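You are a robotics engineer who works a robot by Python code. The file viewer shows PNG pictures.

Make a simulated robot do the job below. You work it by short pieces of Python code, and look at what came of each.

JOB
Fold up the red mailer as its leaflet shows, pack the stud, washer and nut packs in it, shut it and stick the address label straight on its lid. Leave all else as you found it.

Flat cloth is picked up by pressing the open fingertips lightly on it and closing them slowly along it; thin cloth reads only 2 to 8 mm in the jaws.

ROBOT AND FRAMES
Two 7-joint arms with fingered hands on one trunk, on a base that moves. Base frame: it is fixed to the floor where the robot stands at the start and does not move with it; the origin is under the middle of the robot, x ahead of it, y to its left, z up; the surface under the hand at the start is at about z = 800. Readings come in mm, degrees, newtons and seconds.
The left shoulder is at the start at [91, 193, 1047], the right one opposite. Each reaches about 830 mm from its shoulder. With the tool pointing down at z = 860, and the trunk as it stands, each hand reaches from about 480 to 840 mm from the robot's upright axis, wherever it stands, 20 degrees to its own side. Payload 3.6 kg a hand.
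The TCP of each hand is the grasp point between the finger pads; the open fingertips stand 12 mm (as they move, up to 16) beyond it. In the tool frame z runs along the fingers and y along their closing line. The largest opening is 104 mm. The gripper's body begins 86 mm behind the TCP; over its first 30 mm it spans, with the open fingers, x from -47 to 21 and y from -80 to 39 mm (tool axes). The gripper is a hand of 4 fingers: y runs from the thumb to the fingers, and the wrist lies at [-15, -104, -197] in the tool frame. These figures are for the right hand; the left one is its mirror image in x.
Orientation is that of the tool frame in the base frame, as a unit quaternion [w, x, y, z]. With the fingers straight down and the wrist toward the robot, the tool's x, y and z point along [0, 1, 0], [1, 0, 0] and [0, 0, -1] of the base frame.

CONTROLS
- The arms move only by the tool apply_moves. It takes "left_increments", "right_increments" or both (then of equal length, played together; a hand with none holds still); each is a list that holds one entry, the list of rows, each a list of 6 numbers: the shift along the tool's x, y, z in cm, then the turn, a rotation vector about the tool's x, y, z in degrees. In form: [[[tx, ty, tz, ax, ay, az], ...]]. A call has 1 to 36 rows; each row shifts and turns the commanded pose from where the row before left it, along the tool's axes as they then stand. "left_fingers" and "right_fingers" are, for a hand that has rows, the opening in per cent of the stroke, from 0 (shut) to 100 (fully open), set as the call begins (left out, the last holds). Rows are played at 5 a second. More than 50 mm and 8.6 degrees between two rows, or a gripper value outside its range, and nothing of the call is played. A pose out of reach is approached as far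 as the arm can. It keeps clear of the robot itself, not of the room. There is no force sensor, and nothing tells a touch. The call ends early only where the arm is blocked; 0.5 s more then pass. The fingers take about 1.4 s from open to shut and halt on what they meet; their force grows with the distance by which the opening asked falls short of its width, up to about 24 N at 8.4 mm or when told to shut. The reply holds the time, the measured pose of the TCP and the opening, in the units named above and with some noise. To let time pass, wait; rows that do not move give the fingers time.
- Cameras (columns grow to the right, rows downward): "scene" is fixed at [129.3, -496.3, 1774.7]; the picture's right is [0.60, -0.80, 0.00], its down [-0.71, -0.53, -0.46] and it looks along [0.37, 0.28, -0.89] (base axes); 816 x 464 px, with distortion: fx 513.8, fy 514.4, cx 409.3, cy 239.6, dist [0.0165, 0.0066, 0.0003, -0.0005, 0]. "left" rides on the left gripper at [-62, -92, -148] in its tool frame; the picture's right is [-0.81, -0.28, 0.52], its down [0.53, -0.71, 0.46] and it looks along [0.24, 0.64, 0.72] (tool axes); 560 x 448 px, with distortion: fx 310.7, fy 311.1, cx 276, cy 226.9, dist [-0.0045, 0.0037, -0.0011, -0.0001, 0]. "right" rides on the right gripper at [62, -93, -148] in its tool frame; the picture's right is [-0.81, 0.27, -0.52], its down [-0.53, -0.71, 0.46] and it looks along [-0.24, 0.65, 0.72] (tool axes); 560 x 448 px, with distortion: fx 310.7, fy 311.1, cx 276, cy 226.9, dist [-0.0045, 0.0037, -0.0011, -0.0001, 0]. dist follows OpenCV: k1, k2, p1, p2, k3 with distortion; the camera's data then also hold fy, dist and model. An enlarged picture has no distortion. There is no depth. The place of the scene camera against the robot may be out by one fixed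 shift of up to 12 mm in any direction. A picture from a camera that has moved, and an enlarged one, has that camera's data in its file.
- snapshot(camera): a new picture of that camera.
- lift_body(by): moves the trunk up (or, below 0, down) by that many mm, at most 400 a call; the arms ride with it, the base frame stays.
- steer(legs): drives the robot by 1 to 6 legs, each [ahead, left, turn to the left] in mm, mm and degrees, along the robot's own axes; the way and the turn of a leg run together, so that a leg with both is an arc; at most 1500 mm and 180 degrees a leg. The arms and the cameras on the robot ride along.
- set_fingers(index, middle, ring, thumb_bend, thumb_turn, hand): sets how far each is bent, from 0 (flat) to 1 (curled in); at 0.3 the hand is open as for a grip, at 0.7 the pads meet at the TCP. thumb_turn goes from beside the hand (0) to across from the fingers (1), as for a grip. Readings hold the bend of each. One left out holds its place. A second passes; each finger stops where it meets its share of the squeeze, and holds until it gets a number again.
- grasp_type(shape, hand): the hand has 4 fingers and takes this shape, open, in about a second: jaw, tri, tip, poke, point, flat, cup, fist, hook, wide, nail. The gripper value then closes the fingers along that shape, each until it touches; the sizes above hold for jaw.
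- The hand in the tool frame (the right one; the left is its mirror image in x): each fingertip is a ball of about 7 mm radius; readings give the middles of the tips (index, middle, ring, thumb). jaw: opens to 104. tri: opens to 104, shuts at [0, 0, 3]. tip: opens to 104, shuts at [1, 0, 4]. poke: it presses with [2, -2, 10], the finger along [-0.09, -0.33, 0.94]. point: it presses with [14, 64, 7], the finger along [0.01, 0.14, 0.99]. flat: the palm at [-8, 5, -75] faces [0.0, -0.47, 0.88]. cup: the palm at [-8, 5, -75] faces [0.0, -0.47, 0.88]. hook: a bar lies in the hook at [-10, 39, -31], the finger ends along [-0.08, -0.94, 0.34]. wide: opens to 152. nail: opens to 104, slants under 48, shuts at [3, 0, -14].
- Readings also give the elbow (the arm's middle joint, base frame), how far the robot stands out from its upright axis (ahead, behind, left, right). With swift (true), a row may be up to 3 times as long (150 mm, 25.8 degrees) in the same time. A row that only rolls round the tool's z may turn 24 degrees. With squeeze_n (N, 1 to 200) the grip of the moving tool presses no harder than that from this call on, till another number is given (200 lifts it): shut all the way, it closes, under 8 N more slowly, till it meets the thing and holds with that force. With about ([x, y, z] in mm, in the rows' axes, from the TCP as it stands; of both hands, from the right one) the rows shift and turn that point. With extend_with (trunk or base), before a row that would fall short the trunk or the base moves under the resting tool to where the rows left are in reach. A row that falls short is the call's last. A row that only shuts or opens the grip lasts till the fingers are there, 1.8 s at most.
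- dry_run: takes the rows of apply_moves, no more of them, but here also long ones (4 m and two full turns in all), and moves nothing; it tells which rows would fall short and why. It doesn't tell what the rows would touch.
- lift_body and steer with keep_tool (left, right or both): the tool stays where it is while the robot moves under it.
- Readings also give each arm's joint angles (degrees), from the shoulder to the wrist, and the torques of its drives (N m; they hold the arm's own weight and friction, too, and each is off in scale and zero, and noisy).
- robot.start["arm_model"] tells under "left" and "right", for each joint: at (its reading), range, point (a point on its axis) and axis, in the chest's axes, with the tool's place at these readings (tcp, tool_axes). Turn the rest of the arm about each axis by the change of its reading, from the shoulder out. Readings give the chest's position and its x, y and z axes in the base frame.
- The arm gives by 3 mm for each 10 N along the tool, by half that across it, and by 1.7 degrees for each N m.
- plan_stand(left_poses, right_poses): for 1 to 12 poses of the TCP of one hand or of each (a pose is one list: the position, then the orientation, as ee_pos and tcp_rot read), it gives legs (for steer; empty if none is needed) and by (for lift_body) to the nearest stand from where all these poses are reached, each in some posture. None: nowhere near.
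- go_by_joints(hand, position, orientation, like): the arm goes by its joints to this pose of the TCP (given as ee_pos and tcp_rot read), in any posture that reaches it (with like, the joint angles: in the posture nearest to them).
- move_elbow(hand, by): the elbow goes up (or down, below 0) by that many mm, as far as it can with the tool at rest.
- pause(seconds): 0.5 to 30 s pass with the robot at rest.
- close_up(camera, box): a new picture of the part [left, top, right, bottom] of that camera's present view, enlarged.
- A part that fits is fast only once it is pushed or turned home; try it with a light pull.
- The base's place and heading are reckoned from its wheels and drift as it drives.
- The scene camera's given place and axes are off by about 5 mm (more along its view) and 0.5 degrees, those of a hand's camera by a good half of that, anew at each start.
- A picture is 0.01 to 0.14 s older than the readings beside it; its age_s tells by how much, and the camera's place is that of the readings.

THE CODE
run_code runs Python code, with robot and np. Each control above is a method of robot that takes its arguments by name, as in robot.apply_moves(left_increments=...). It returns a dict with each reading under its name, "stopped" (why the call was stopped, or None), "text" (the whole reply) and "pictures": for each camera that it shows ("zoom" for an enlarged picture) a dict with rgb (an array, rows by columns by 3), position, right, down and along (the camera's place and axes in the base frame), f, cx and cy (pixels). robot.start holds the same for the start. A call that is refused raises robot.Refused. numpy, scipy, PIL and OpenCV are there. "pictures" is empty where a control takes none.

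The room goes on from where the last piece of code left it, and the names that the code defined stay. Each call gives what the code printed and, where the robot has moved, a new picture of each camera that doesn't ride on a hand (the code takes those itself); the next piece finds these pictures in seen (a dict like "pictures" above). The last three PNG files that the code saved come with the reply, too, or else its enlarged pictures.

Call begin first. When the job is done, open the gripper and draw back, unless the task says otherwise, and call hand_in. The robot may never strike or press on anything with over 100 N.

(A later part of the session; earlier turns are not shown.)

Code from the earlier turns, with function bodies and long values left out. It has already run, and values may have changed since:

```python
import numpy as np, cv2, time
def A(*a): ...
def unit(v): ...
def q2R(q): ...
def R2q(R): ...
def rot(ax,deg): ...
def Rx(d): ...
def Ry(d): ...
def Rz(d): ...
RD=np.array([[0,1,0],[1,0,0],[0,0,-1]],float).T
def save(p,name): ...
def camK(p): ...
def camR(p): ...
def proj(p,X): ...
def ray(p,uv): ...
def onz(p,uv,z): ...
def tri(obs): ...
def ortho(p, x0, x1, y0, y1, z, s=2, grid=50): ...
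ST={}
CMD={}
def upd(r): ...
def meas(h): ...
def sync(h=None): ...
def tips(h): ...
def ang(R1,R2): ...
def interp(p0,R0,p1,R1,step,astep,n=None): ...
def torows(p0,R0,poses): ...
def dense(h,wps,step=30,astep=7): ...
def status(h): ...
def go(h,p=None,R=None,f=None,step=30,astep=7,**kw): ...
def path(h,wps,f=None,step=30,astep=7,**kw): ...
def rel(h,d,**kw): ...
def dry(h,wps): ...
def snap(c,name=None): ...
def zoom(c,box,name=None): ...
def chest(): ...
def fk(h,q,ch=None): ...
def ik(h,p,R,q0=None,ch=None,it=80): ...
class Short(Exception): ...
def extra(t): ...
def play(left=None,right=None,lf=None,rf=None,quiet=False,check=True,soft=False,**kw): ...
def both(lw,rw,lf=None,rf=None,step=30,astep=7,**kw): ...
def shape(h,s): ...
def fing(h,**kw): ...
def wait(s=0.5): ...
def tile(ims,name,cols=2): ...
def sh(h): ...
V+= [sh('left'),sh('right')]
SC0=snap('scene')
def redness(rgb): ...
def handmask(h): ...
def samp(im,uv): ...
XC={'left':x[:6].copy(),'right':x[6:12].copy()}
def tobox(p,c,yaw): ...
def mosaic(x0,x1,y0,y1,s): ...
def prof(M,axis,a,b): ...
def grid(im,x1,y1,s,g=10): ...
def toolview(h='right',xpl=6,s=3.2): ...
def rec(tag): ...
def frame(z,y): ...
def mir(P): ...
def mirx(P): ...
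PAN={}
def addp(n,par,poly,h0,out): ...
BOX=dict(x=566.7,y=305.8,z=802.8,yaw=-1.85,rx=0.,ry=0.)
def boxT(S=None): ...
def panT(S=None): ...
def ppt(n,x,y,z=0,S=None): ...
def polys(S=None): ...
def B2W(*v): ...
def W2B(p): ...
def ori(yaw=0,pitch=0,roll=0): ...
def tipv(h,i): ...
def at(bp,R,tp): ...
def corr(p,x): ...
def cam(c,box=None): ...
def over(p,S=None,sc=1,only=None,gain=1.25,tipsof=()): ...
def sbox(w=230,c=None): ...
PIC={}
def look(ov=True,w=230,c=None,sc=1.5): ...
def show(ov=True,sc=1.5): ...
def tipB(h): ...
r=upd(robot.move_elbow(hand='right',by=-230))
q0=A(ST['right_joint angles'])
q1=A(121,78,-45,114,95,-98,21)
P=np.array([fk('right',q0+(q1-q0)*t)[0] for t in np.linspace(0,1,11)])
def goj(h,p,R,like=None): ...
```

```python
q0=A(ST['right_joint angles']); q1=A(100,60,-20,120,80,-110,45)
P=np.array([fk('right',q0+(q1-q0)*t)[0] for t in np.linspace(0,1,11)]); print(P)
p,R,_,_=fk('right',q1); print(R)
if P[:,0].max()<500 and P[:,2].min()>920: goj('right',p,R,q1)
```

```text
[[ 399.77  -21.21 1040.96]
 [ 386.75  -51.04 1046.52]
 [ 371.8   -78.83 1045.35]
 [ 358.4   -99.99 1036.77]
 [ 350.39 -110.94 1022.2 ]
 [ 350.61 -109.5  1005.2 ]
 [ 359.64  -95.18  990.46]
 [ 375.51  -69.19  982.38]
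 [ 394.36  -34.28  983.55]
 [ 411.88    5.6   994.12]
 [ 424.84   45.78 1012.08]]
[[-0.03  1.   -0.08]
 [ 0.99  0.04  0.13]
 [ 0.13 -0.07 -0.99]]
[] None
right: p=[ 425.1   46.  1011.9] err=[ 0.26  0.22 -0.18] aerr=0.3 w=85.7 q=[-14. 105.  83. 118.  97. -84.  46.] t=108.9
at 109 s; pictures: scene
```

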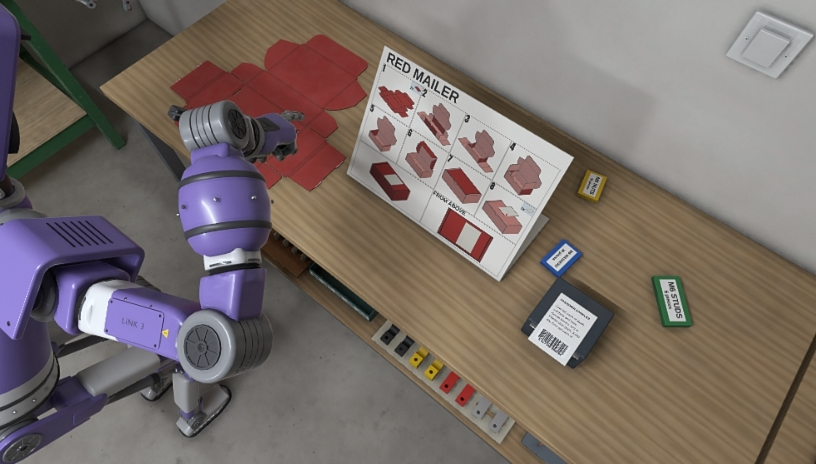

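```python
q0=A(ST['right_joint angles'])
for q1 in ([125,15,-45,85,65,-105,45],[100,10,-10,100,60,-90,60],[70,10,10,120,70,-60,70]):
    q1=A(q1)
    F=[fk('right',q0+(q1-q0)*t) for t in np.linspace(0,1,9)]
    print(np.array([np.r_[f[0],f[0]+f[1]@A(10,90,-17),f[2][3],f[2][5]] for f in F]).round()); print(F[-1][1])
```

```text
[[ 424.   46. 1012.  515.   57. 1024.  140. -176. 1093.  336.    0. 1213.]
 [ 418.  -47. 1013.  508.  -62. 1027.   89. -192. 1060.  313.  -83. 1207.]
 [ 410. -105.  985.  496. -137.  996.   67. -194. 1004.  298. -151. 1173.]
 [ 422. -114.  941.  506. -152.  944.   80. -182.  943.  309. -186. 1120.]
 [ 458.  -72.  907.  544. -104.  903.  128. -156.  896.  355. -177. 1075.]
 [ 506.   12.  904.  596.   -7.  898.  199. -117.  879.  421. -120. 1065.]
 [ 541.  118.  935.  633.  118.  931.  274.  -66.  901.  480.  -21. 1099.]
 [ 550.  225.  985.  640.  243.  988.  333.   -6.  959.  501.  105. 1167.]
 [ 536.  314. 1038.  622.  347. 1048.  361.   58. 1040.  470.  239. 1238.]]
[[-0.26  0.95 -0.15]
 [ 0.94  0.29  0.16]
 [ 0.19 -0.1  -0.98]]
[[ 424.   46. 1012.  515.   57. 1024.  140. -176. 1093.  336.    0. 1213.]
 [ 421.  -38. 1021.  510.  -52. 1039.   88. -192. 1057.  306.  -77. 1209.]
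 [ 415.  -96. 1006.  498. -131. 1025.   59. -194. 1000.  281. -141. 1179.]
 [ 423. -118.  974.  501. -165.  989.   61. -181.  935.  276. -181. 1130.]
 [ 453.  -97.  943.  530. -147.  952.   95. -154.  877.  300. -187. 1079.]
 [ 500.  -35.  936.  581.  -80.  939.  153. -113.  840.  350. -156. 1048.]
 [ 546.   63.  963.  632.   30.  968.  224.  -60.  834.  410.  -90. 1054.]
 [ 567.  185. 1024.  657.  168. 1036.  292.    2.  860.  454.    7. 1100.]
 [ 545.  315. 1101.  634.  316. 1125.  342.   70.  915.  458.  123. 1175.]]
[[-0.13  0.99 -0.07]
 [ 0.48  0.12  0.87]
 [ 0.87  0.08 -0.49]]
[[ 424.   46. 1012.  515.   57. 1024.  140. -176. 1093.  336.    0. 1213.]
 [ 423.  -14. 1016.  512.  -25. 1036.   89. -192. 1056.  306.  -66. 1200.]
 [ 420.  -56. 1007.  504.  -86. 1031.   54. -194. 1002.  279. -119. 1168.]
 [ 425.  -75.  988.  503. -118. 1012.   41. -182.  939.  263. -152. 1122.]
 [ 442.  -66.  971.  516. -118.  990.   52. -156.  876.  266. -162. 1071.]
 [ 470.  -29.  968.  543.  -83.  981.   84. -117.  822.  288. -146. 1026.]
 [ 500.   33.  988.  577.  -17.  998.  133.  -66.  787.  325. -105. 1000.]
 [ 520.  115. 1038.  601.   73. 1049.  191.   -7.  775.  366.  -43. 1003.]
 [ 513.  208. 1115.  598.  178. 1131.  247.   59.  788.  395.   35. 1035.]]
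[[-0.15  0.98  0.09]
 [-0.25 -0.13  0.96]
 [ 0.96  0.12  0.27]]
at 109 s; pictures: none, as the robot has not moved
```

```python
go('right',[450,100,1100],Ry(-55)@Rx(30)@RD); print(ST['right_elbow'])
r=upd(robot.move_elbow(hand='right',by=-130)); print(extra(r['text']),ST['right_elbow'],ST['right_joint angles']); sync('right')
```

```text
right: p=[ 451.1   99.8 1099.8] err=[ 1.1 -0.2 -0.2] aerr=0.4 w=85.7 q=[-14.  83.  71. 142.  37. -26.  79.] t=111.2
[49.6, -194.9, 1017.5]
[] [119.8, -156.1, 896.9] [51.4, 59.6, 20.7, 141.8, 57.2, -48.5, 44.9]
at 113 s; pictures: scene
```

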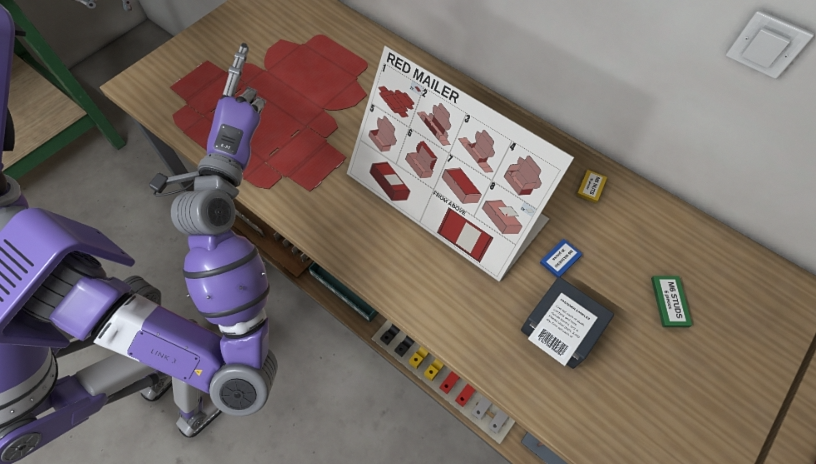

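```python
go('right',[600,170,1080],Ry(-40)@Rx(20)@RD)
go('right',[500,130,960],ori(0,0)); print(ST['right_elbow'])
def probe(h,d,n,stepmm=1.0,fi=0,show=True):
    out=[]
    for i in range(n):
        go(h,CMD[h][0]+unit(d)*stepmm,quiet=True)
        p,R=meas(h); t=tipB(h)[fi]
        out.append((p-CMD[h][0],t))
        if show: print(i,'err',p-CMD[h][0],'aerr %.1f'%ang(R,CMD[h][1]),'tipB',t,'tool',tipv(h,fi),'tq',A(ST[h+'_joint torques'])[:4])
    return out
RL=ori(-45,0); tl=tipv('left',0)
go('left',*at([25,55,60],RL,tl)); go('left',*at([25,55,13],RL,tl))
probe('left',[0,0,-1],8);
```

```text
right: p=[ 599.2  171.6 1081.8] err=[-0.8  1.6  1.8] aerr=0.1 w=85.7 q=[ 97.  41. -29. 116.  38. -70.  47.] t=115.1
right: p=[498.4 131.8 961. ] err=[-1.6  1.8  1. ] aerr=0.3 w=85.7 q=[ 107.   45.  -43.  118.   57. -108.   54.] t=116.9
[283.4, -85.4, 989.5]
left: p=[570.2 393.3 865.6] err=[-0.5  -0.01 -1.4 ] aerr=0.4 w=47.7 q=[126.  40. -87.  91.  88. -56.   4.] t=119.1
left: p=[570.3 394.5 818.9] err=[-0.4   1.19 -1.1 ] aerr=0.3 w=47.7 q=[122.  40. -90.  91.  84. -51.   5.] t=119.9
0 err [-1.4   0.29 -1.4 ] aerr 0.3 tipB [23.54 55.19 10.64] tool [-6.2 39.9  4.2] tq [17.99  1.55  6.77  2.23]
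1 err [-1.4  -0.31 -1.2 ] aerr 0.3 tipB [23.56 54.59  9.84] tool [-6.2 39.9  4.2] tq [18.06  1.48  6.84  2.06]
2 err [-1.4  -0.31 -0.3 ] aerr 0.3 tipB [23.56 54.59  9.74] tool [-6.2 39.9  4.2] tq [18.16  1.48  7.08  2.39]
3 err [ 0.    1.09 -0.4 ] aerr 0.3 tipB [24.91 56.04  8.64] tool [-6.2 39.9  4.2] tq [17.92  1.28  6.8   2.09]
4 err [-0.6   0.39  0.4 ] aerr 0.3 tipB [24.33 55.32  8.44] tool [-6.2 39.9  4.2] tq [18.04  1.28  6.84  2.12]
5 err [-0.4   0.69  0.9 ] aerr 0.3 tipB [23.9  56.26  9.14] tool [-6.2 39.   3.1] tq [17.27  1.86  6.54  2.15]
6 err [0.8  1.19 3.2 ] aerr 0.5 tipB [25.38 57.48  8.2 ] tool [-5.5 38.7  5.5] tq [15.39  1.65  5.28  2.62]
7 err [-1.6  -0.61  0.6 ] aerr 0.5 tipB [25.78 52.42  8.22] tool [-5.9 42.9  1.9] tq [16.73  1.55  5.78  2.34]
at 124 s; pictures: scene
```

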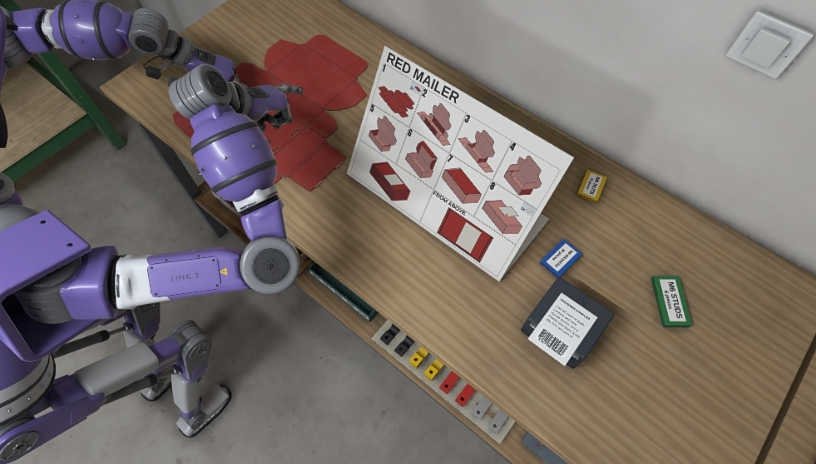

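```python
lib5=r'''
def tq(h,n=1):
    t=[A(ST[h+'_joint torques'])]
    for i in range(n-1): wait(0.5); t.append(A(ST[h+'_joint torques']))
    return np.mean(t,0)
def force(h,t0,pt=None):
    p,R,pts,axs=fk(h,ST[h+'_joint angles']); pt=p if pt is None else pt
    J=np.cross(axs,(pt-pts)/1000); w=A(1,1,1,1,2,2,2)
    F=np.linalg.lstsq(J*w[:,None],-(A(ST[h+'_joint torques'])-t0)*w,rcond=None)[0]
    return F@Rz(BOX['yaw'])
def press(h,Fz=6,d=(0,0,-1),stepmm=1.0,nmax=12,verbose=True):
    t0=tq(h); d=unit(d)
    for i in range(nmax):
        go(h,CMD[h][0]+Rz(BOX['yaw'])@d*stepmm,quiet=True); F=force(h,t0)
        if verbose: print(i,'F',F.round(1),'err',meas(h)[0]-CMD[h][0],'tipz',tipB(h)[:,2].round(1))
        if -F@d>Fz: return True
    return False
def setf(h,f,w=0.5):
    go(h,None,None,f=f,quiet=True); wait(w)
'''
open('lib5.py','w').write(lib5); exec(lib5)
rel('left',[0,0,50])
shape('left','jaw'); wait(1); setf('left',60); print(ST['left_fingertips'])
RL=ori(-80,0)
go('left',*at([22,60,50],RL,[0,0,4])); go('left',*at([22,60,12],RL,[0,0,4]))
press('left',7)
shape('right','nail'); wait(1); setf('right',40); fing('right',index=0,middle=0,ring=0); wait(1.5); print(ST['right_fingertips'],ST['right_bend'])
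```

```text
left: p=[570.  394.7 861.7] err=[-0.7   1.39 -0.3 ] aerr=0.3 w=47.3 q=[125.  41. -87.  92.  87. -56.   5.] t=125.0
[[-5.8, 37.9, 3.9], [10.5, 37.8, 3.4], [28.2, 39.3, 0.5], [0.2, -39.8, 3.3]]
left: p=[588.8 365.  855.6] err=[-1.83 -0.06 -1.2 ] aerr=0.4 w=61.4 q=[121.  26. -79.  63. 110. -71. -49.] t=130.5
left: p=[590.6 365.4 818.1] err=[-0.03  0.34 -0.7 ] aerr=0.4 w=61.4 q=[118.  26. -81.  63. 110. -67. -52.] t=131.4
0 F [-0.2  0.2  0.2] err [ 0.27  0.84 -1.4 ] tipz [ 9.9 10.3 13.1 10.2]
1 F [-0.5  0.9  0.6] err [-0.73  0.44 -0.3 ] tipz [10.  10.4 13.2 10.3]
2 F [-0.3  0.9  0.4] err [-0.23  0.24 -1.1 ] tipz [ 8.2  8.6 11.4  8.5]
3 F [-0.2  0.7  2. ] err [-0.23  0.04 -0.4 ] tipz [ 7.9  8.3 11.1  8.2]
4 F [0.5 0.2 2.8] err [-0.53  0.64  0.4 ] tipz [ 7.7  7.3 11.   7.9]
5 F [-0.3  1.   5.7] err [-0.33  0.14  2.6 ] tipz [ 9.   8.6 12.3  9. ]
6 F [0.4 0.8 6. ] err [-0.33 -0.06  3.5 ] tipz [ 8.8  9.3 12.1  9. ]
7 F [0.1 1.7 9.1] err [-0.23 -0.26  4.5 ] tipz [ 8.9  9.5 12.2  8.9]
[[10.6, 88.3, -18.3], [-9.7, 62.3, -7.0], [-29.1, 49.1, -11.3], [0.8, -29.2, -14.8]] [0.08, 0.3, 0.4, 0.42, 1.0]
at 143 s; pictures: scene
```

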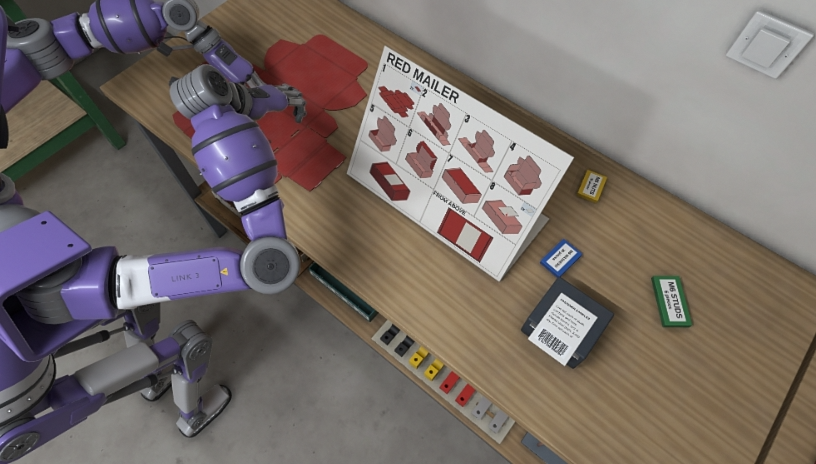

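```python
lib6=r'''
FN=['index','middle','ring','thumb_bend','thumb_turn']
def fing(h,tol=0.06,nmax=4,**kw):
    for i in range(nmax):
        b0=A(ST[h+'_bend'])
        r=upd(robot.set_fingers(hand=h,**kw))
        if extra(r['text']): print(extra(r['text']))
        b=A(ST[h+'_bend'])
        if max(abs(b[FN.index(k)]-v) for k,v in kw.items())<tol or np.abs(b-b0).max()<0.02: break
    wait(0.5)
'''
open('lib6.py','w').write(lib6); exec(lib6)
fing('right',index=0,middle=0,ring=0); print(ST['right_fingertips'],ST['right_bend'])
RR=ori(0,-3); tr=tipv('right',3)
go('right',*at([-146,-55,60],RR,tr)); go('right',*at([-146,-55,13],RR,tr))
press('right',2.5)
print(tipB('right'))
look(c=B2W(-100,-50,0))
```

```text
[[10.8, 96.2, -24.8], [-10.3, 106.3, -20.0], [-31.6, 96.9, -23.6], [0.8, -29.2, -14.8]] [0.0, 0.0, 0.0, 0.4, 1.0]
right: p=[448.8 254.4 849.9] err=[-0.09  0.62  0.35] aerr=0.4 w=110.9 q=[ 102.   33.  -66.  130.   39. -107.   79.] t=149.1
right: p=[450.2 253.2 802.7] err=[ 1.31 -0.58  0.15] aerr=0.4 w=110.9 q=[  98.   35.  -71.  128.   32. -102.   80.] t=150.0
0 F [ 0.5  0.  -0.6] err [0.31 0.82 0.15] tipz [28.3 23.9 27.  12.3]
1 F [ 0.4 -0.  -0.4] err [-0.49  1.32 -0.05] tipz [27.1 22.7 25.8 11.1]
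2 F [ 0.4 -0.8 -0.6] err [-0.19  0.62  0.75] tipz [26.9 22.5 25.6 10.9]
3 F [ 0.3  0.2 -0.4] err [-0.89  1.12 -0.35] tipz [24.8 20.4 23.5  8.8]
4 F [-0.9 -0.   0.8] err [-1.69  2.22  1.05] tipz [25.8 21.4 24.4  9. ]
5 F [ 0.5  0.1 -0.5] err [0.61 1.52 0.35] tipz [23.8 19.4 22.5  7.4]
6 F [ 0.5  0.1 -0.5] err [-0.49  1.22 -0.75] tipz [21.7 17.3 20.4  5.3]
7 F [ 0.5  0.2 -0.5] err [-0.89  0.82  0.05] tipz [21.5 17.1 20.2  5.1]
8 F [ 1.6 -0.3  0.5] err [-0.59  0.72  0.75] tipz [21.2 16.8 19.9  4.8]
9 F [0.5 0.  3.6] err [-0.89  0.92  1.55] tipz [21.  16.6 19.7  4.4]
[[ -22.13  -44.63   21.  ]
 [ -11.89  -65.76   16.64]
 [ -21.55  -87.03   19.67]
 [-146.09  -53.63    4.44]]
at 155 s; pictures: scene, a.png, b.png
```

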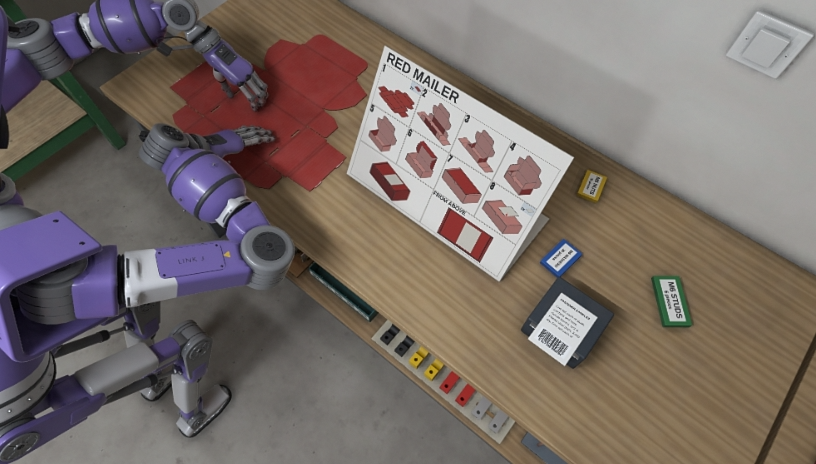

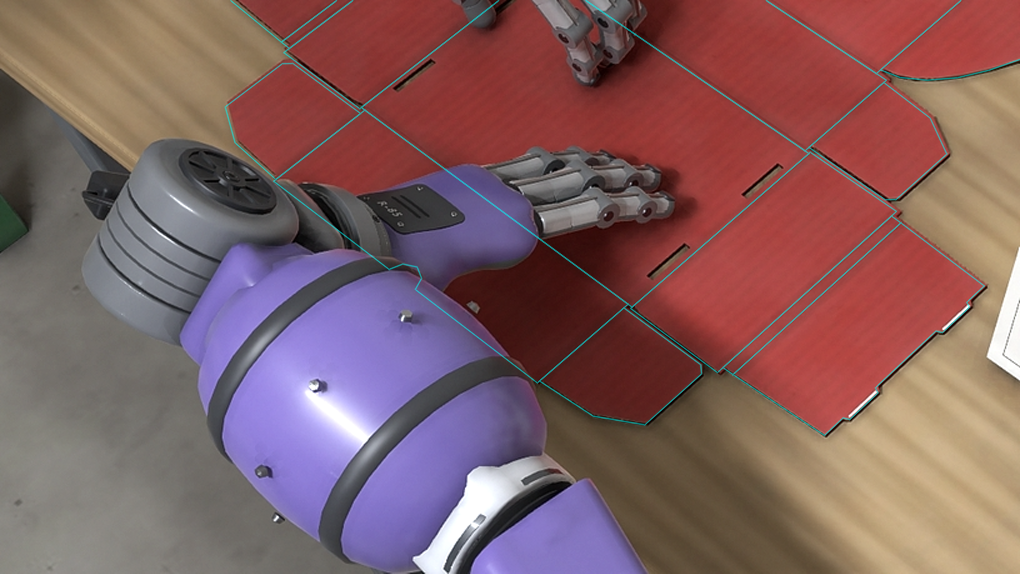

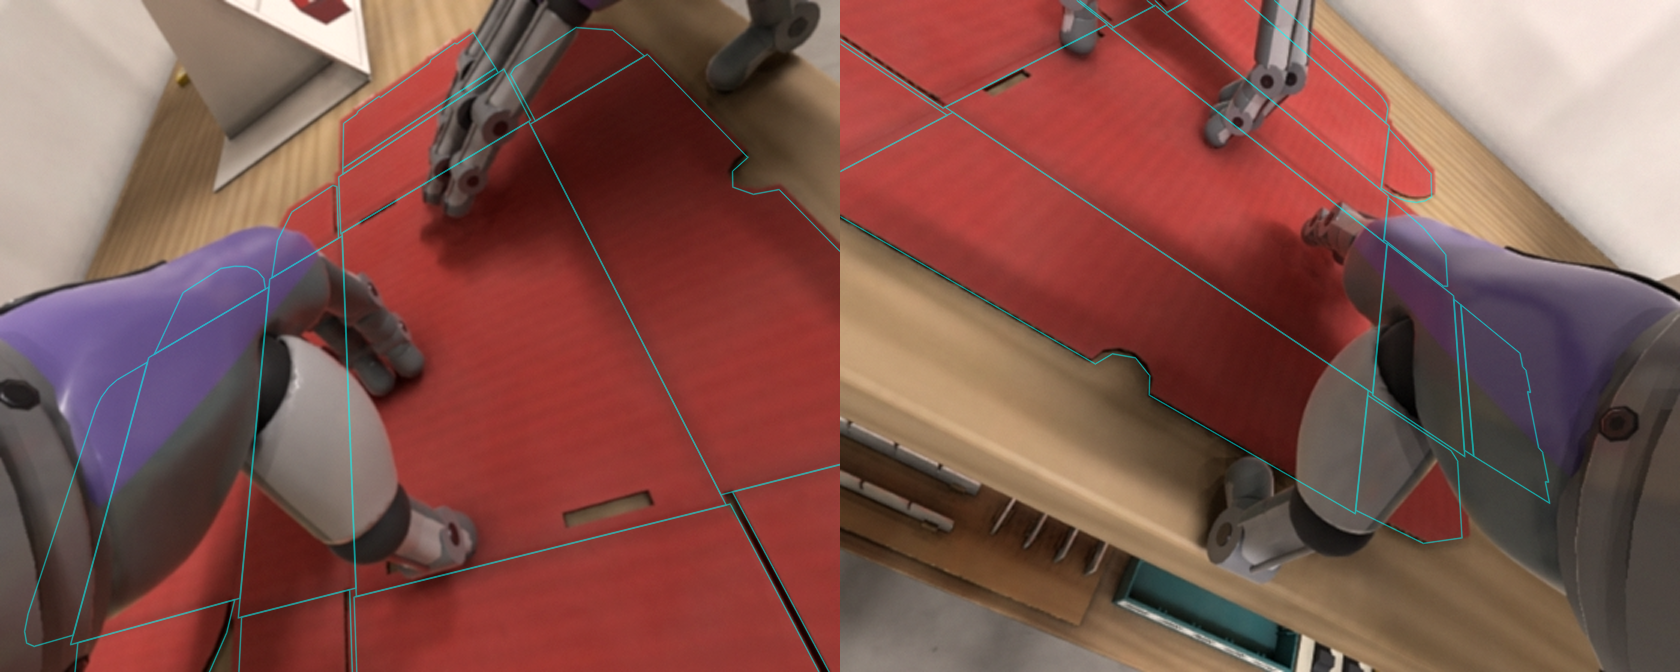

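```python
t0=tq('right')
for i in range(7):
    go('right',CMD['right'][0]+Rz(BOX['yaw'])@A(2,0,0),quiet=True)
    print(i,force('right',t0).round(1),tipB('right')[3],tipv('right',3),meas('right')[0]-CMD['right'][0])
def zoomat(c,P,w=100):
    p=cam(c); uv=proj(p,P); H,W=p['rgb'].shape[:2]; h=w*H/W
    l=min(max(uv[0]-w/2,0),W-w); t=min(max(uv[1]-h/2,0),H-h)
    return cam(c,[l,t,l+w,t+h])
tile([over(zoomat(c,tips('right')[3],120),only=['none']) for c in('left','right')],'a.png')
```

```text
0 [-2.2 -0.3  0. ] [-146.12  -53.98    5.38] [  1.1 -29.5 -14.2] [-1.89  0.69  2.85]
1 [-2.3 -0.8 -0.5] [-143.35  -54.02    4.5 ] [  0.8 -29.  -14.7] [-1.59  0.95  1.45]
2 [-2.2 -0.5 -0.2] [-140.87  -53.63    5.8 ] [  0.8 -29.  -14.7] [-1.09  1.32  2.75]
3 [-2.3 -0.4 -0.1] [-138.2   -52.45    5.5 ] [  0.8 -29.  -14.7] [-0.39  2.48  2.45]
4 [-2.6 -0.5 -0.4] [-138.52  -51.96    5.7 ] [  0.8 -29.  -14.7] [-2.69  3.05  2.65]
5 [-4.4 -0.3 -0.3] [-138.8   -52.56    5.24] [  1.8 -31.1 -15.7] [-2.89  1.51  1.25]
6 [-5.1 -0.7 -0.7] [-136.05  -52.78    7.63] [  1.8 -31.1 -15.7] [-2.19  1.28  3.55]
at 160 s; pictures: scene, a.png
```

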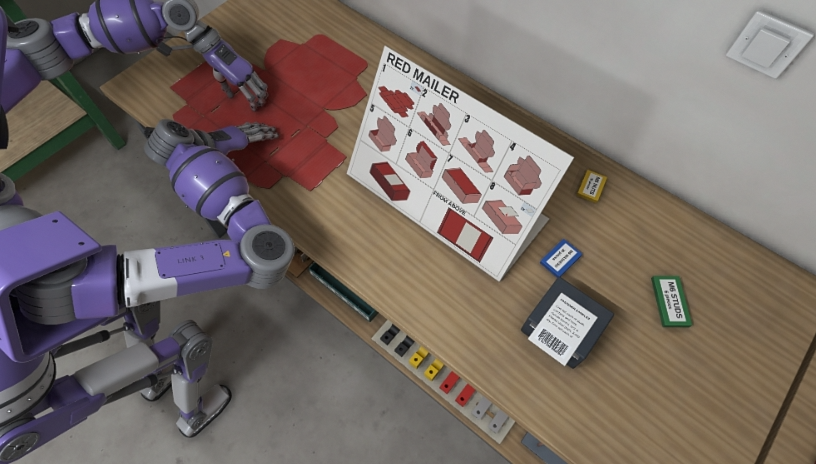

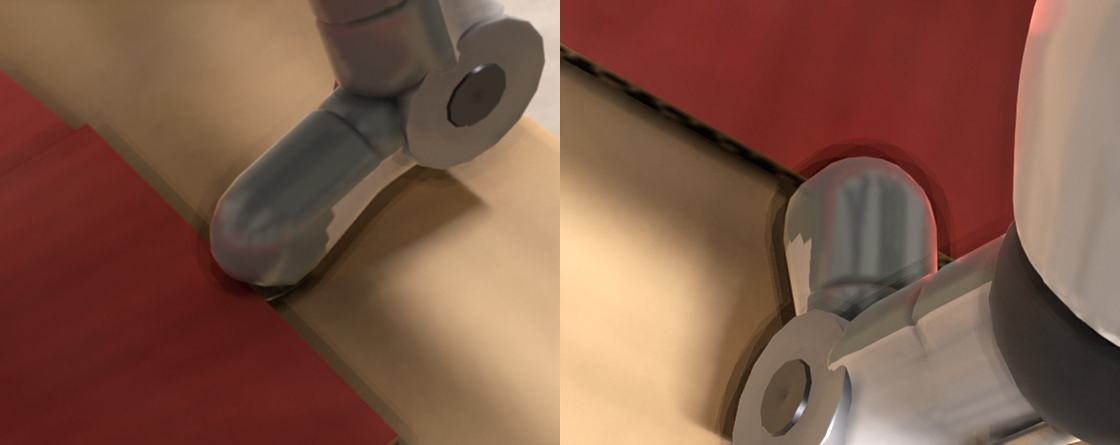

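```python
for i in range(6):
    go('right',CMD['right'][0]+Rz(BOX['yaw'])@A(0.3,0,2.5),quiet=True)
    print(i,force('right',t0).round(1),tipB('right')[3],tipv('right',3),meas('right')[0]-CMD['right'][0])
tile([over(zoomat(c,tips('right')[3],160),only=['none']) for c in('left','right')],'c.png')
look(c=B2W(-100,-50,0))
```

```text
0 [-1.8  0.2 -4.7] [-135.45  -54.55    4.44] [  1.3 -31.1 -13.7] [-1.99 -0.01 -0.05]
1 [-1.9 -1.1 -5.9] [-134.39  -54.75    7.21] [  1.3 -31.1 -13.7] [-1.19 -0.3   0.35]
2 [-2.5 -0.2 -5.9] [-133.86  -52.57    9.41] [  1.3 -31.1 -13.7] [-0.89  1.9   0.05]
3 [ 0.1 -0.4 -5.2] [-130.96  -53.73   13.18] [  1.1 -29.7 -14.2] [0.31 0.91 0.75]
4 [ 0.7 -0.3 -5.9] [-131.22  -54.9    16.08] [  1.1 -29.7 -14.2] [-0.29 -0.28  1.15]
5 [ 0.4 -0.5 -5.5] [-131.98  -53.02   17.48] [  1.1 -29.7 -14.2] [-1.29  1.63  0.05]
at 163 s; pictures: scene, c.png, a.png, b.png
```

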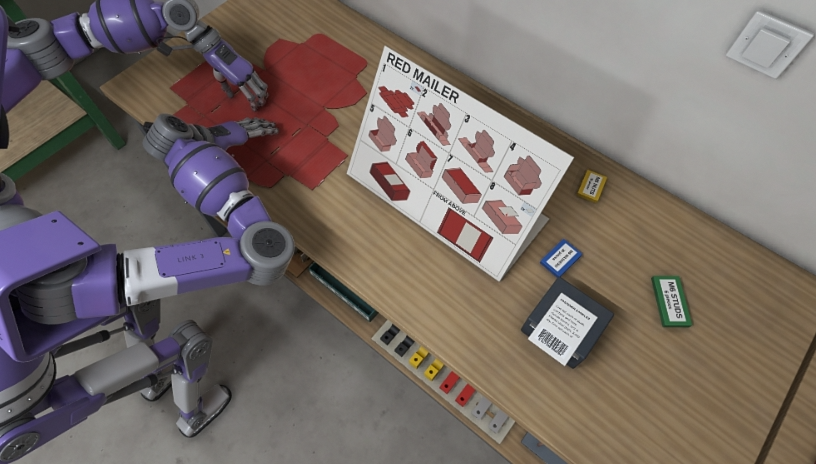

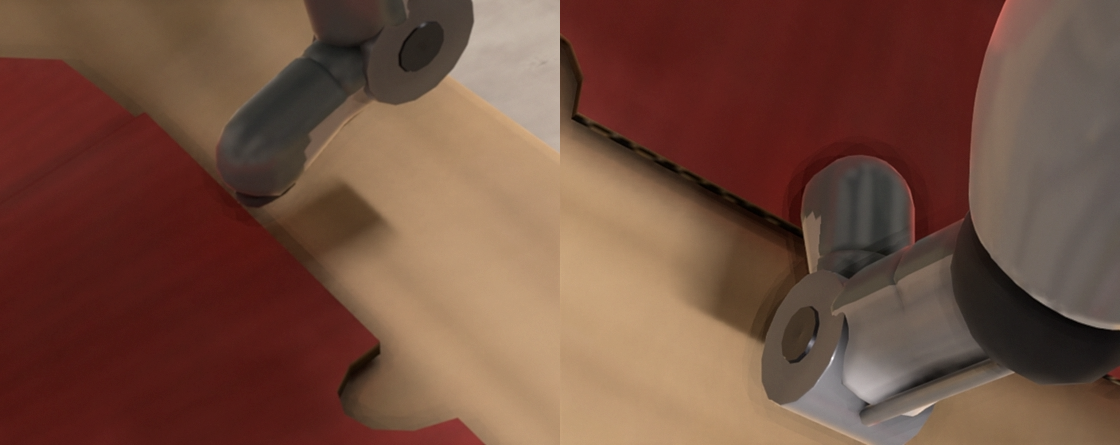

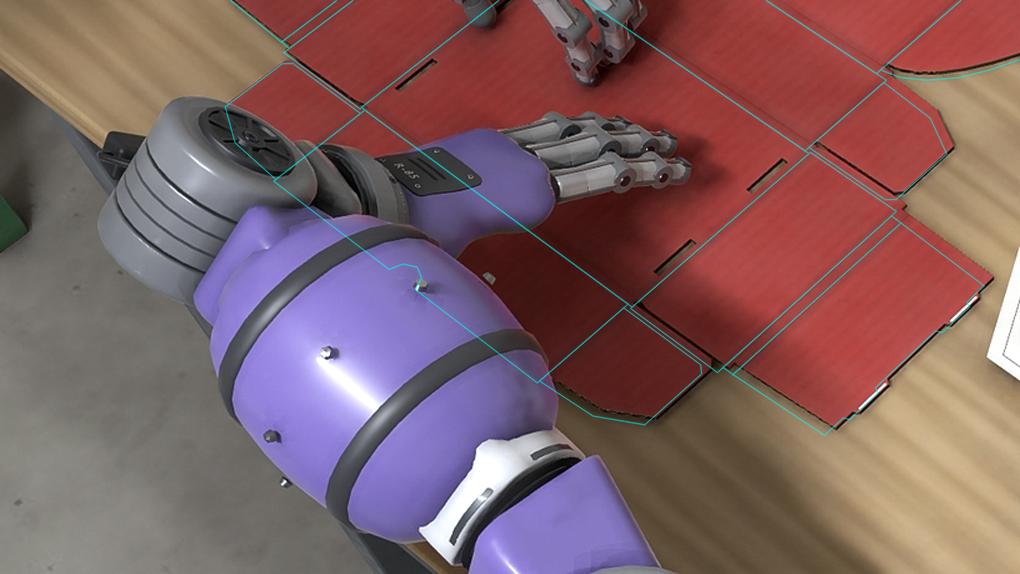

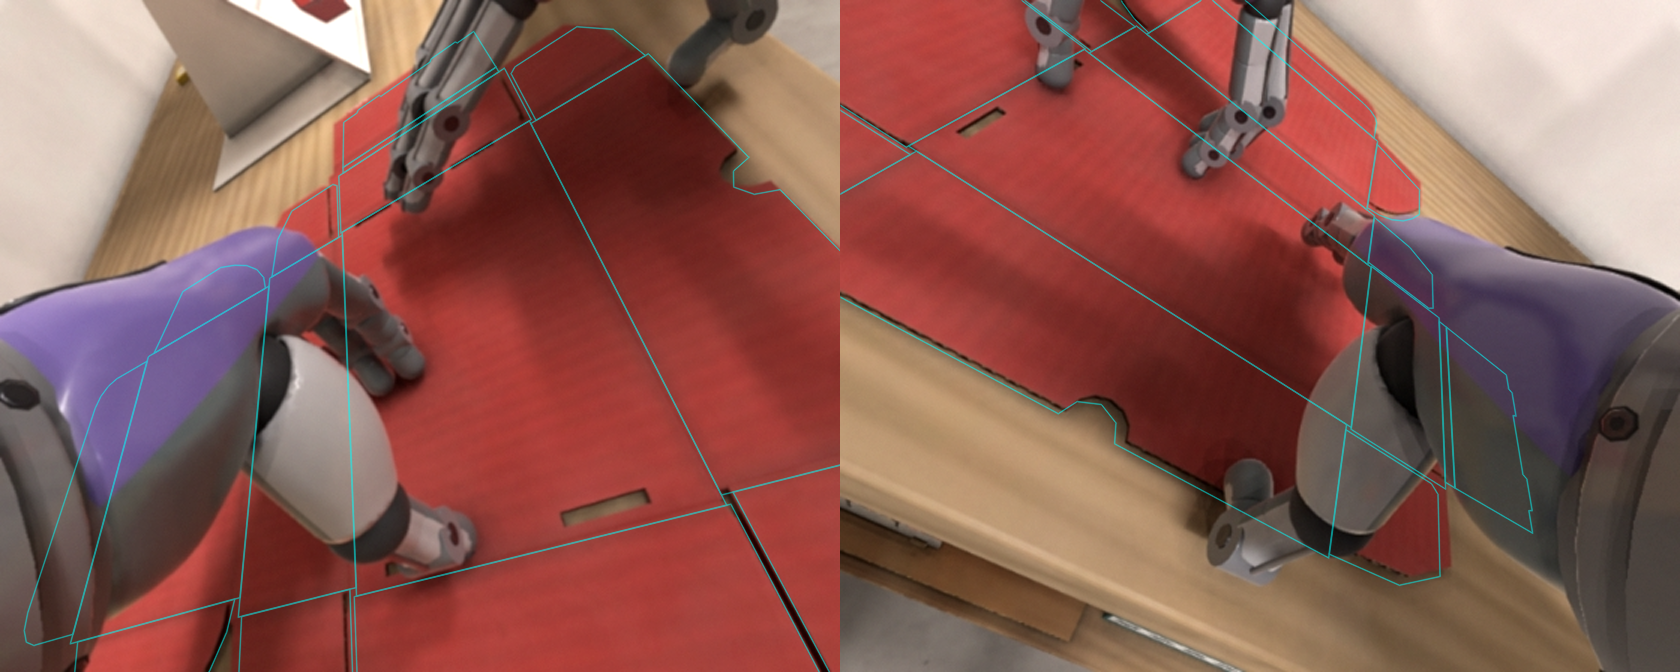

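```python
lib7=r'''
from scipy.optimize import least_squares
from scipy.ndimage import map_coordinates, gaussian_filter
def lr(rgb):
    f=rgb.astype(float)+3; return np.log(f[...,0]/f[...,1]), np.log(f[...,1]/f[...,2])
def edgepts(sp=6):
    E=[]
    for n,p in PAN.items():
        P=p['poly']; area=np.sum(P[:,0]*np.roll(P[:,1],-1)-P[:,1]*np.roll(P[:,0],-1))
        for a,b in zip(P,np.roll(P,-1,0)):
            L=np.linalg.norm(b-a); k=int(L/sp+0.5)
            if k==0: continue
            d=(b-a)/L; no=A(d[1],-d[0])*np.sign(area)
            for t in (np.arange(k)+.5)/k: E.append((n,a+(b-a)*t,d,no))
    return E
EP=edgepts(); EPn=np.array([e[0] for e in EP]); EPp=np.array([[*e[1],0] for e in EP]); EPd=np.array([[*e[2],0] for e in EP])
def epw(S):
    T=panT(S); X=np.zeros_like(EPp); D=X.copy()
    for n,(t,R) in T.items():
        m=EPn==n; X[m]=t+EPp[m]@R.T; D[m]=EPd[m]@R.T
    return X,D
def silmask(p,S):
    m=np.zeros(p['rgb'].shape[:2],np.uint8)
    for n,P in polys(S).items():
        uv=proj(p,P)
        if np.isnan(uv).any() or np.abs(uv).max()>8000: continue
        cv2.fillPoly(m,[np.round(uv*16).astype(np.int32)],1,cv2.LINE_8,4)
    return cv2.morphologyEx(m,cv2.MORPH_CLOSE,np.ones((5,5),np.uint8))
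def fit(pics,keys,S=None,rngs=(12,8,5,3),pts=(),verbose=True,wpt=3,only=None):
    # silhouette fit: red against anything wood-like or grey
    S=dict(S or BOX); keys=list(keys); x0=A([S[k] for k in keys]); x=x0.copy()
    pre=[]
    for p in pics:
        a,b=lr(cv2.GaussianBlur(p['rgb'],(0,0),0.7)); pre.append((a,b,p['rgb'].max(-1).astype(float)))
    def mk(x): s=dict(S); s.update(zip(keys,map(float,x))); return s
    for rg in rngs:
        s=mk(x); X,D=epw(s); obs=[]
        for p,(a,b,v) in zip(pics,pre):
            H,W=a.shape; uv=proj(p,X); d=proj(p,X+D)-uv; d/=np.linalg.norm(d,axis=1)[:,None]+1e-9; nn=np.c_[d[:,1],-d[:,0]]
            ppm=p['f']/np.linalg.norm(X-p['position'],axis=1)
            m=silmask(p,s).astype(float); ok=~np.isnan(uv+nn).any(1); uv=np.nan_to_num(uv); nn=np.nan_to_num(nn)
            sm=lambda im,q: map_coordinates(im,[q[...,1],q[...,0]],order=1,mode='nearest')
            o=np.maximum(3,2.5*ppm)[:,None]
            m1=sm(m,uv+nn*o); m0=sm(m,uv-nn*o); ok&=np.abs(m1-m0)>0.9; nn=nn*np.where(m1>m0,-1,1)[:,None]
            ok&=(uv[:,0]>4)&(uv[:,0]<W-4)&(uv[:,1]>4)&(uv[:,1]<H-4)
            if only: ok&=np.isin(EPn,only)
            ts=np.linspace(-1,1,41); I=[];Q=[];Nn=[];Wt=[]
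            for i in np.where(ok)[0]:
                t=ts*(rg+2)*ppm[i]; q=uv[i]+nn[i]*t[:,None]
                if q[:,0].min()<0 or q[:,1].min()<0 or q[:,0].max()>W-1 or q[:,1].max()>H-1: continue
                aa=sm(a,q); bb=sm(b,q); red=(aa>0.6)&(bb<0.25); wood=(aa<0.48)&(aa>0.12)&(bb>0.2)
                if red[:3].sum()<3 or wood[-3:].sum()<3: continue
                j0=np.where(red)[0].max(); j1=np.where(wood)[0].min()
                if j1<j0 or (t[j1]-t[j0])/ppm[i]>5.5: continue
                I.append(i); Q.append((q[j0]+q[j1])/2); Nn.append(nn[i]); Wt.append(1/ppm[i])
            if I: obs.append((p,np.array(I),np.array(Q),np.array(Nn),np.array(Wt)))
        def res(x):
            s=mk(x); X,_=epw(s); r=[(x-x0)*0.02]
            for p,I,Q,Nn,Wt in obs: r.append(((proj(p,X[I])-Q)*Nn).sum(1)*Wt)
            for p,(n,px,py),uv in pts:
                P=ppt(n,px,py,0,s); r.append(wpt*(proj(p,P)-A(uv))*np.linalg.norm(P-p['position'])/p['f'])
            return np.nan_to_num(np.concatenate(r))
        sol=least_squares(res,x,loss='soft_l1',f_scale=1.0); x=sol.x
    if verbose:
        cnt={}
        for o in obs:
            for n in EPn[o[1]]: cnt[str(n)]=cnt.get(str(n),0)+1
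        print('fit',{k:round(float(v),1) for k,v in zip(keys,x)},'rms %.2f'%np.sqrt(np.mean(sol.fun**2)),cnt)
    return mk(x)
def P3(): return [PIC['s'],PIC['l'],PIC['r']]
'''
open('lib7.py','w').write(lib7); exec(lib7)
BOX['z']=802.0
S=fit([PIC['l'],PIC['r']],['x','y','yaw']); BOX.update(S)
fit([PIC['s']],['x','y','yaw']);
tile([ortho(SC0,340,480,-100,700,800.3,s=1.8),ortho(corr(V[2],XC['left']),340,480,-100,700,800.3,s=1.8),ortho(corr(V[3],XC['right']),340,480,-100,700,800.3,s=1.8)],'c.png',cols=1)
```

```text
fit {'x': 569.9, 'y': 297.1, 'yaw': -0.2} rms 1.94 {'F': 28, 'eFr': 27, 'eKr': 9, 'Sr': 3, 'Pr': 1, 'Ir': 25, 'Dl': 3, 'L': 2, 'Dr': 13, 'T': 11}
fit {'x': 571.4, 'y': 305.6, 'yaw': -1.1} rms 0.91 {'eFl': 6, 'Pl': 1, 'Il': 7, 'eFr': 17, 'eKr': 18, 'Sr': 3, 'Pr': 2, 'Ir': 44, 'Dr': 12}
at 163 s; pictures: c.png
```

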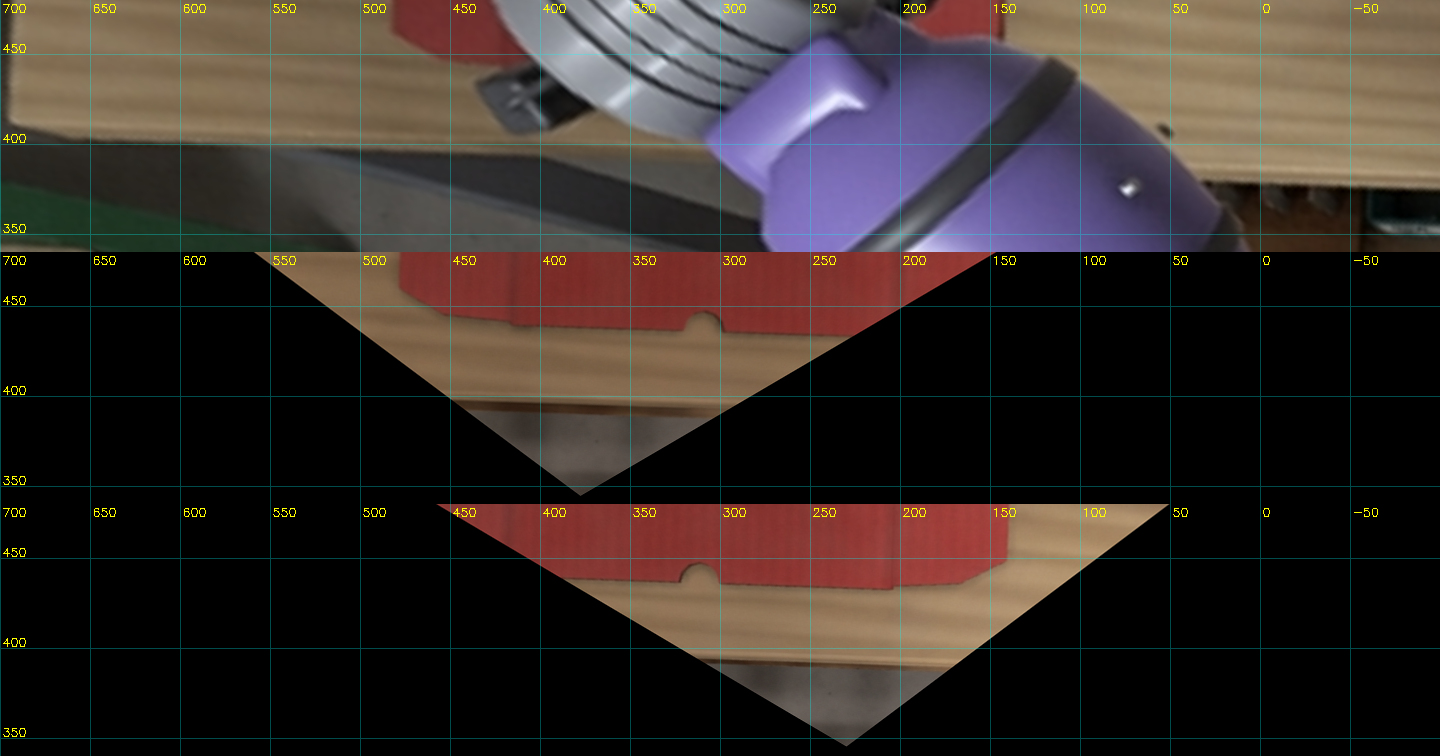

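```python
lib8=r'''
TH=1.4
def epw(S):
    T=panT(S); X=np.zeros_like(EPp); D=X.copy(); N=X.copy()
    for n,(t,R) in T.items():
        m=EPn==n; X[m]=t+EPp[m]@R.T; D[m]=EPd[m]@R.T; N[m]=R[:,2]
    return X,D,N
def facept(X,N,p): return X+N*(TH*np.sign(((p['position']-X)*N).sum(1)))[:,None]
def fit(pics,keys,S=None,rngs=(12,8,5,3),pts=(),verbose=True,wpt=3,only=None,camfit=False):
    S=dict(S or BOX); keys=list(keys); x0=A([S[k] for k in keys]+([0,0,0] if camfit else [])); x=x0.copy()
    pre=[]
    for p in pics:
        a,b=lr(cv2.GaussianBlur(p['rgb'],(0,0),0.6)); pre.append((a,b,(p['rgb'][...,0].astype(float)-p['rgb'][...,1])))
    def mk(x): s=dict(S); s.update(zip(keys,map(float,x))); return s
    def cf(p,x): return corr(p,np.r_[x[-3:],0,0,0]) if camfit and p['cam']=='scene' else p
    for rg in rngs:
        s=mk(x); X0,D,N=epw(s); obs=[]
        for p0,(a,b,v) in zip(pics,pre):
            p=cf(p0,x); X=facept(X0,N,p)
            H,W=a.shape; uv=proj(p,X); d=proj(p,X+D)-uv; d/=np.linalg.norm(d,axis=1)[:,None]+1e-9; nn=np.c_[d[:,1],-d[:,0]]
            ppm=p['f']/np.linalg.norm(X-p['position'],axis=1)
            m=silmask(p,s).astype(float); ok=~np.isnan(uv+nn).any(1); uv=np.nan_to_num(uv); nn=np.nan_to_num(nn)
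            sm=lambda im,q: map_coordinates(im,[q[...,1],q[...,0]],order=1,mode='nearest')
            o=np.maximum(3,2.5*ppm)[:,None]
            m1=sm(m,uv+nn*o); m0=sm(m,uv-nn*o); ok&=np.abs(m1-m0)>0.9; nn=nn*np.where(m1>m0,-1,1)[:,None]
            ok&=(uv[:,0]>4)&(uv[:,0]<W-4)&(uv[:,1]>4)&(uv[:,1]<H-4)
            if only: ok&=np.isin(EPn,only)
            ts=np.linspace(-1,1,61); I=[];Q=[];Nn=[];Wt=[]
            for i in np.where(ok)[0]:
                t=ts*(rg+2.5)*ppm[i]; q=uv[i]+nn[i]*t[:,None]
                if q[:,0].min()<0 or q[:,1].min()<0 or q[:,0].max()>W-1 or q[:,1].max()>H-1: continue
                aa=sm(a,q); bb=sm(b,q); vv=sm(v,q); red=(aa>0.62)&(bb<0.25); wood=(aa<0.48)&(aa>0.12)&(bb>0.2)
                if red[:4].sum()<4 or wood[-4:].sum()<4: continue
                hi=np.median(vv[:4]); lo=min(vv.min(),vv[-4:].mean())
                if hi-lo<15: continue
                j0=np.where((vv<(hi+lo)/2)|(aa<0.55))[0].min(); j1=np.where(wood)[0].min()
                if (t[j1]-t[j0])/ppm[i]>4.5: continue
                I.append(i); Q.append((q[j0]+q[max(j0-1,0)])/2); Nn.append(nn[i]); Wt.append(1/ppm[i])
            if I: obs.append((p0,np.array(I),np.array(Q),np.array(Nn),np.array(Wt)))
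        def res(x):
            s=mk(x); X,_,N=epw(s); r=[(x-x0)*0.02]
            for p,I,Q,Nn,Wt in obs:
                p=cf(p,x); r.append(((proj(p,facept(X[I],N[I],p))-Q)*Nn).sum(1)*Wt)
            for p,(n,px,py),uv in pts:
                P=ppt(n,px,py,0,s); r.append(wpt*(proj(p,P)-A(uv))*np.linalg.norm(P-p['position'])/p['f'])
            return np.nan_to_num(np.concatenate(r))
        sol=least_squares(res,x,loss='soft_l1',f_scale=0.7); x=sol.x
    if verbose:
        cnt={}
        for o in obs:
            for n in EPn[o[1]]: cnt[str(n)]=cnt.get(str(n),0)+1
        print('fit',{k:round(float(v),1) for k,v in zip(keys,x)},'rms %.2f'%np.sqrt(np.mean(sol.fun**2)),cnt)
    if camfit: return mk(x),x[-3:]
    return mk(x)
'''
open('lib8.py','w').write(lib8); exec(lib8)
BOX.update(x=570,y=305.5,yaw=-0.8,z=802.2)
go('right',CMD['right'][0]+A(0,0,60)); go('right',[430,30,900],ori(30,-10))
look(w=260,c=B2W(60,0,0))
fit([PIC['l'],PIC['r']],['x','y','yaw']); fit([PIC['r']],['x','y','yaw']);fit([PIC['l']],['x','y','yaw']);
S,dx=fit(P3(),['x','y','yaw'],camfit=True); print(dx)
```

```text
right: p=[462.2 253.7 867.5] err=[-2.49  0.43 -0.05] aerr=0.3 w=110.8 q=[ 107.   33.  -66.  127.   43. -106.   78.] t=163.8
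right: p=[429.3  30.6 900.6] err=[-0.7  0.6  0.6] aerr=0.4 w=110.8 q=[ 93.  93. -51. 128.  88. -47.   9.] t=165.9
fit {'x': 570.2, 'y': 309.9, 'yaw': -0.8} rms 1.78 {'F': 52, 'eKl': 11, 'eFr': 24, 'eKr': 15, 'Sr': 2, 'Pr': 3, 'Ir': 65, 'Dl': 15, 'Il': 5, 'L': 4, 'Dr': 20, 'T': 48}
fit {'x': 570.8, 'y': 309.9, 'yaw': -0.8} rms 1.15 {'F': 31, 'eKl': 9, 'Il': 5, 'eFr': 18, 'eKr': 14, 'Sr': 1, 'Pr': 2, 'Ir': 46, 'L': 4, 'Dl': 14, 'Dr': 18, 'T': 48}
fit {'x': 567.2, 'y': 300.3, 'yaw': -0.2} rms 1.17 {'F': 26, 'eFr': 19, 'eKr': 9, 'Sr': 5, 'Pr': 2, 'Ir': 45, 'Dl': 1}
fit {'x': 570.5, 'y': 310.3, 'yaw': -1.1} rms 1.33 {'F': 85, 'eFl': 18, 'eKl': 16, 'Pl': 1, 'Il': 39, 'eKr': 33, 'Pr': 3, 'Ir': 91, 'L': 7, 'Dl': 48, 'Dr': 50, 'T': 90, 'eFr': 24, 'Sr': 3}
[-4.69 -2.74  2.38]
at 166 s; pictures: scene, a.png, b.png
```

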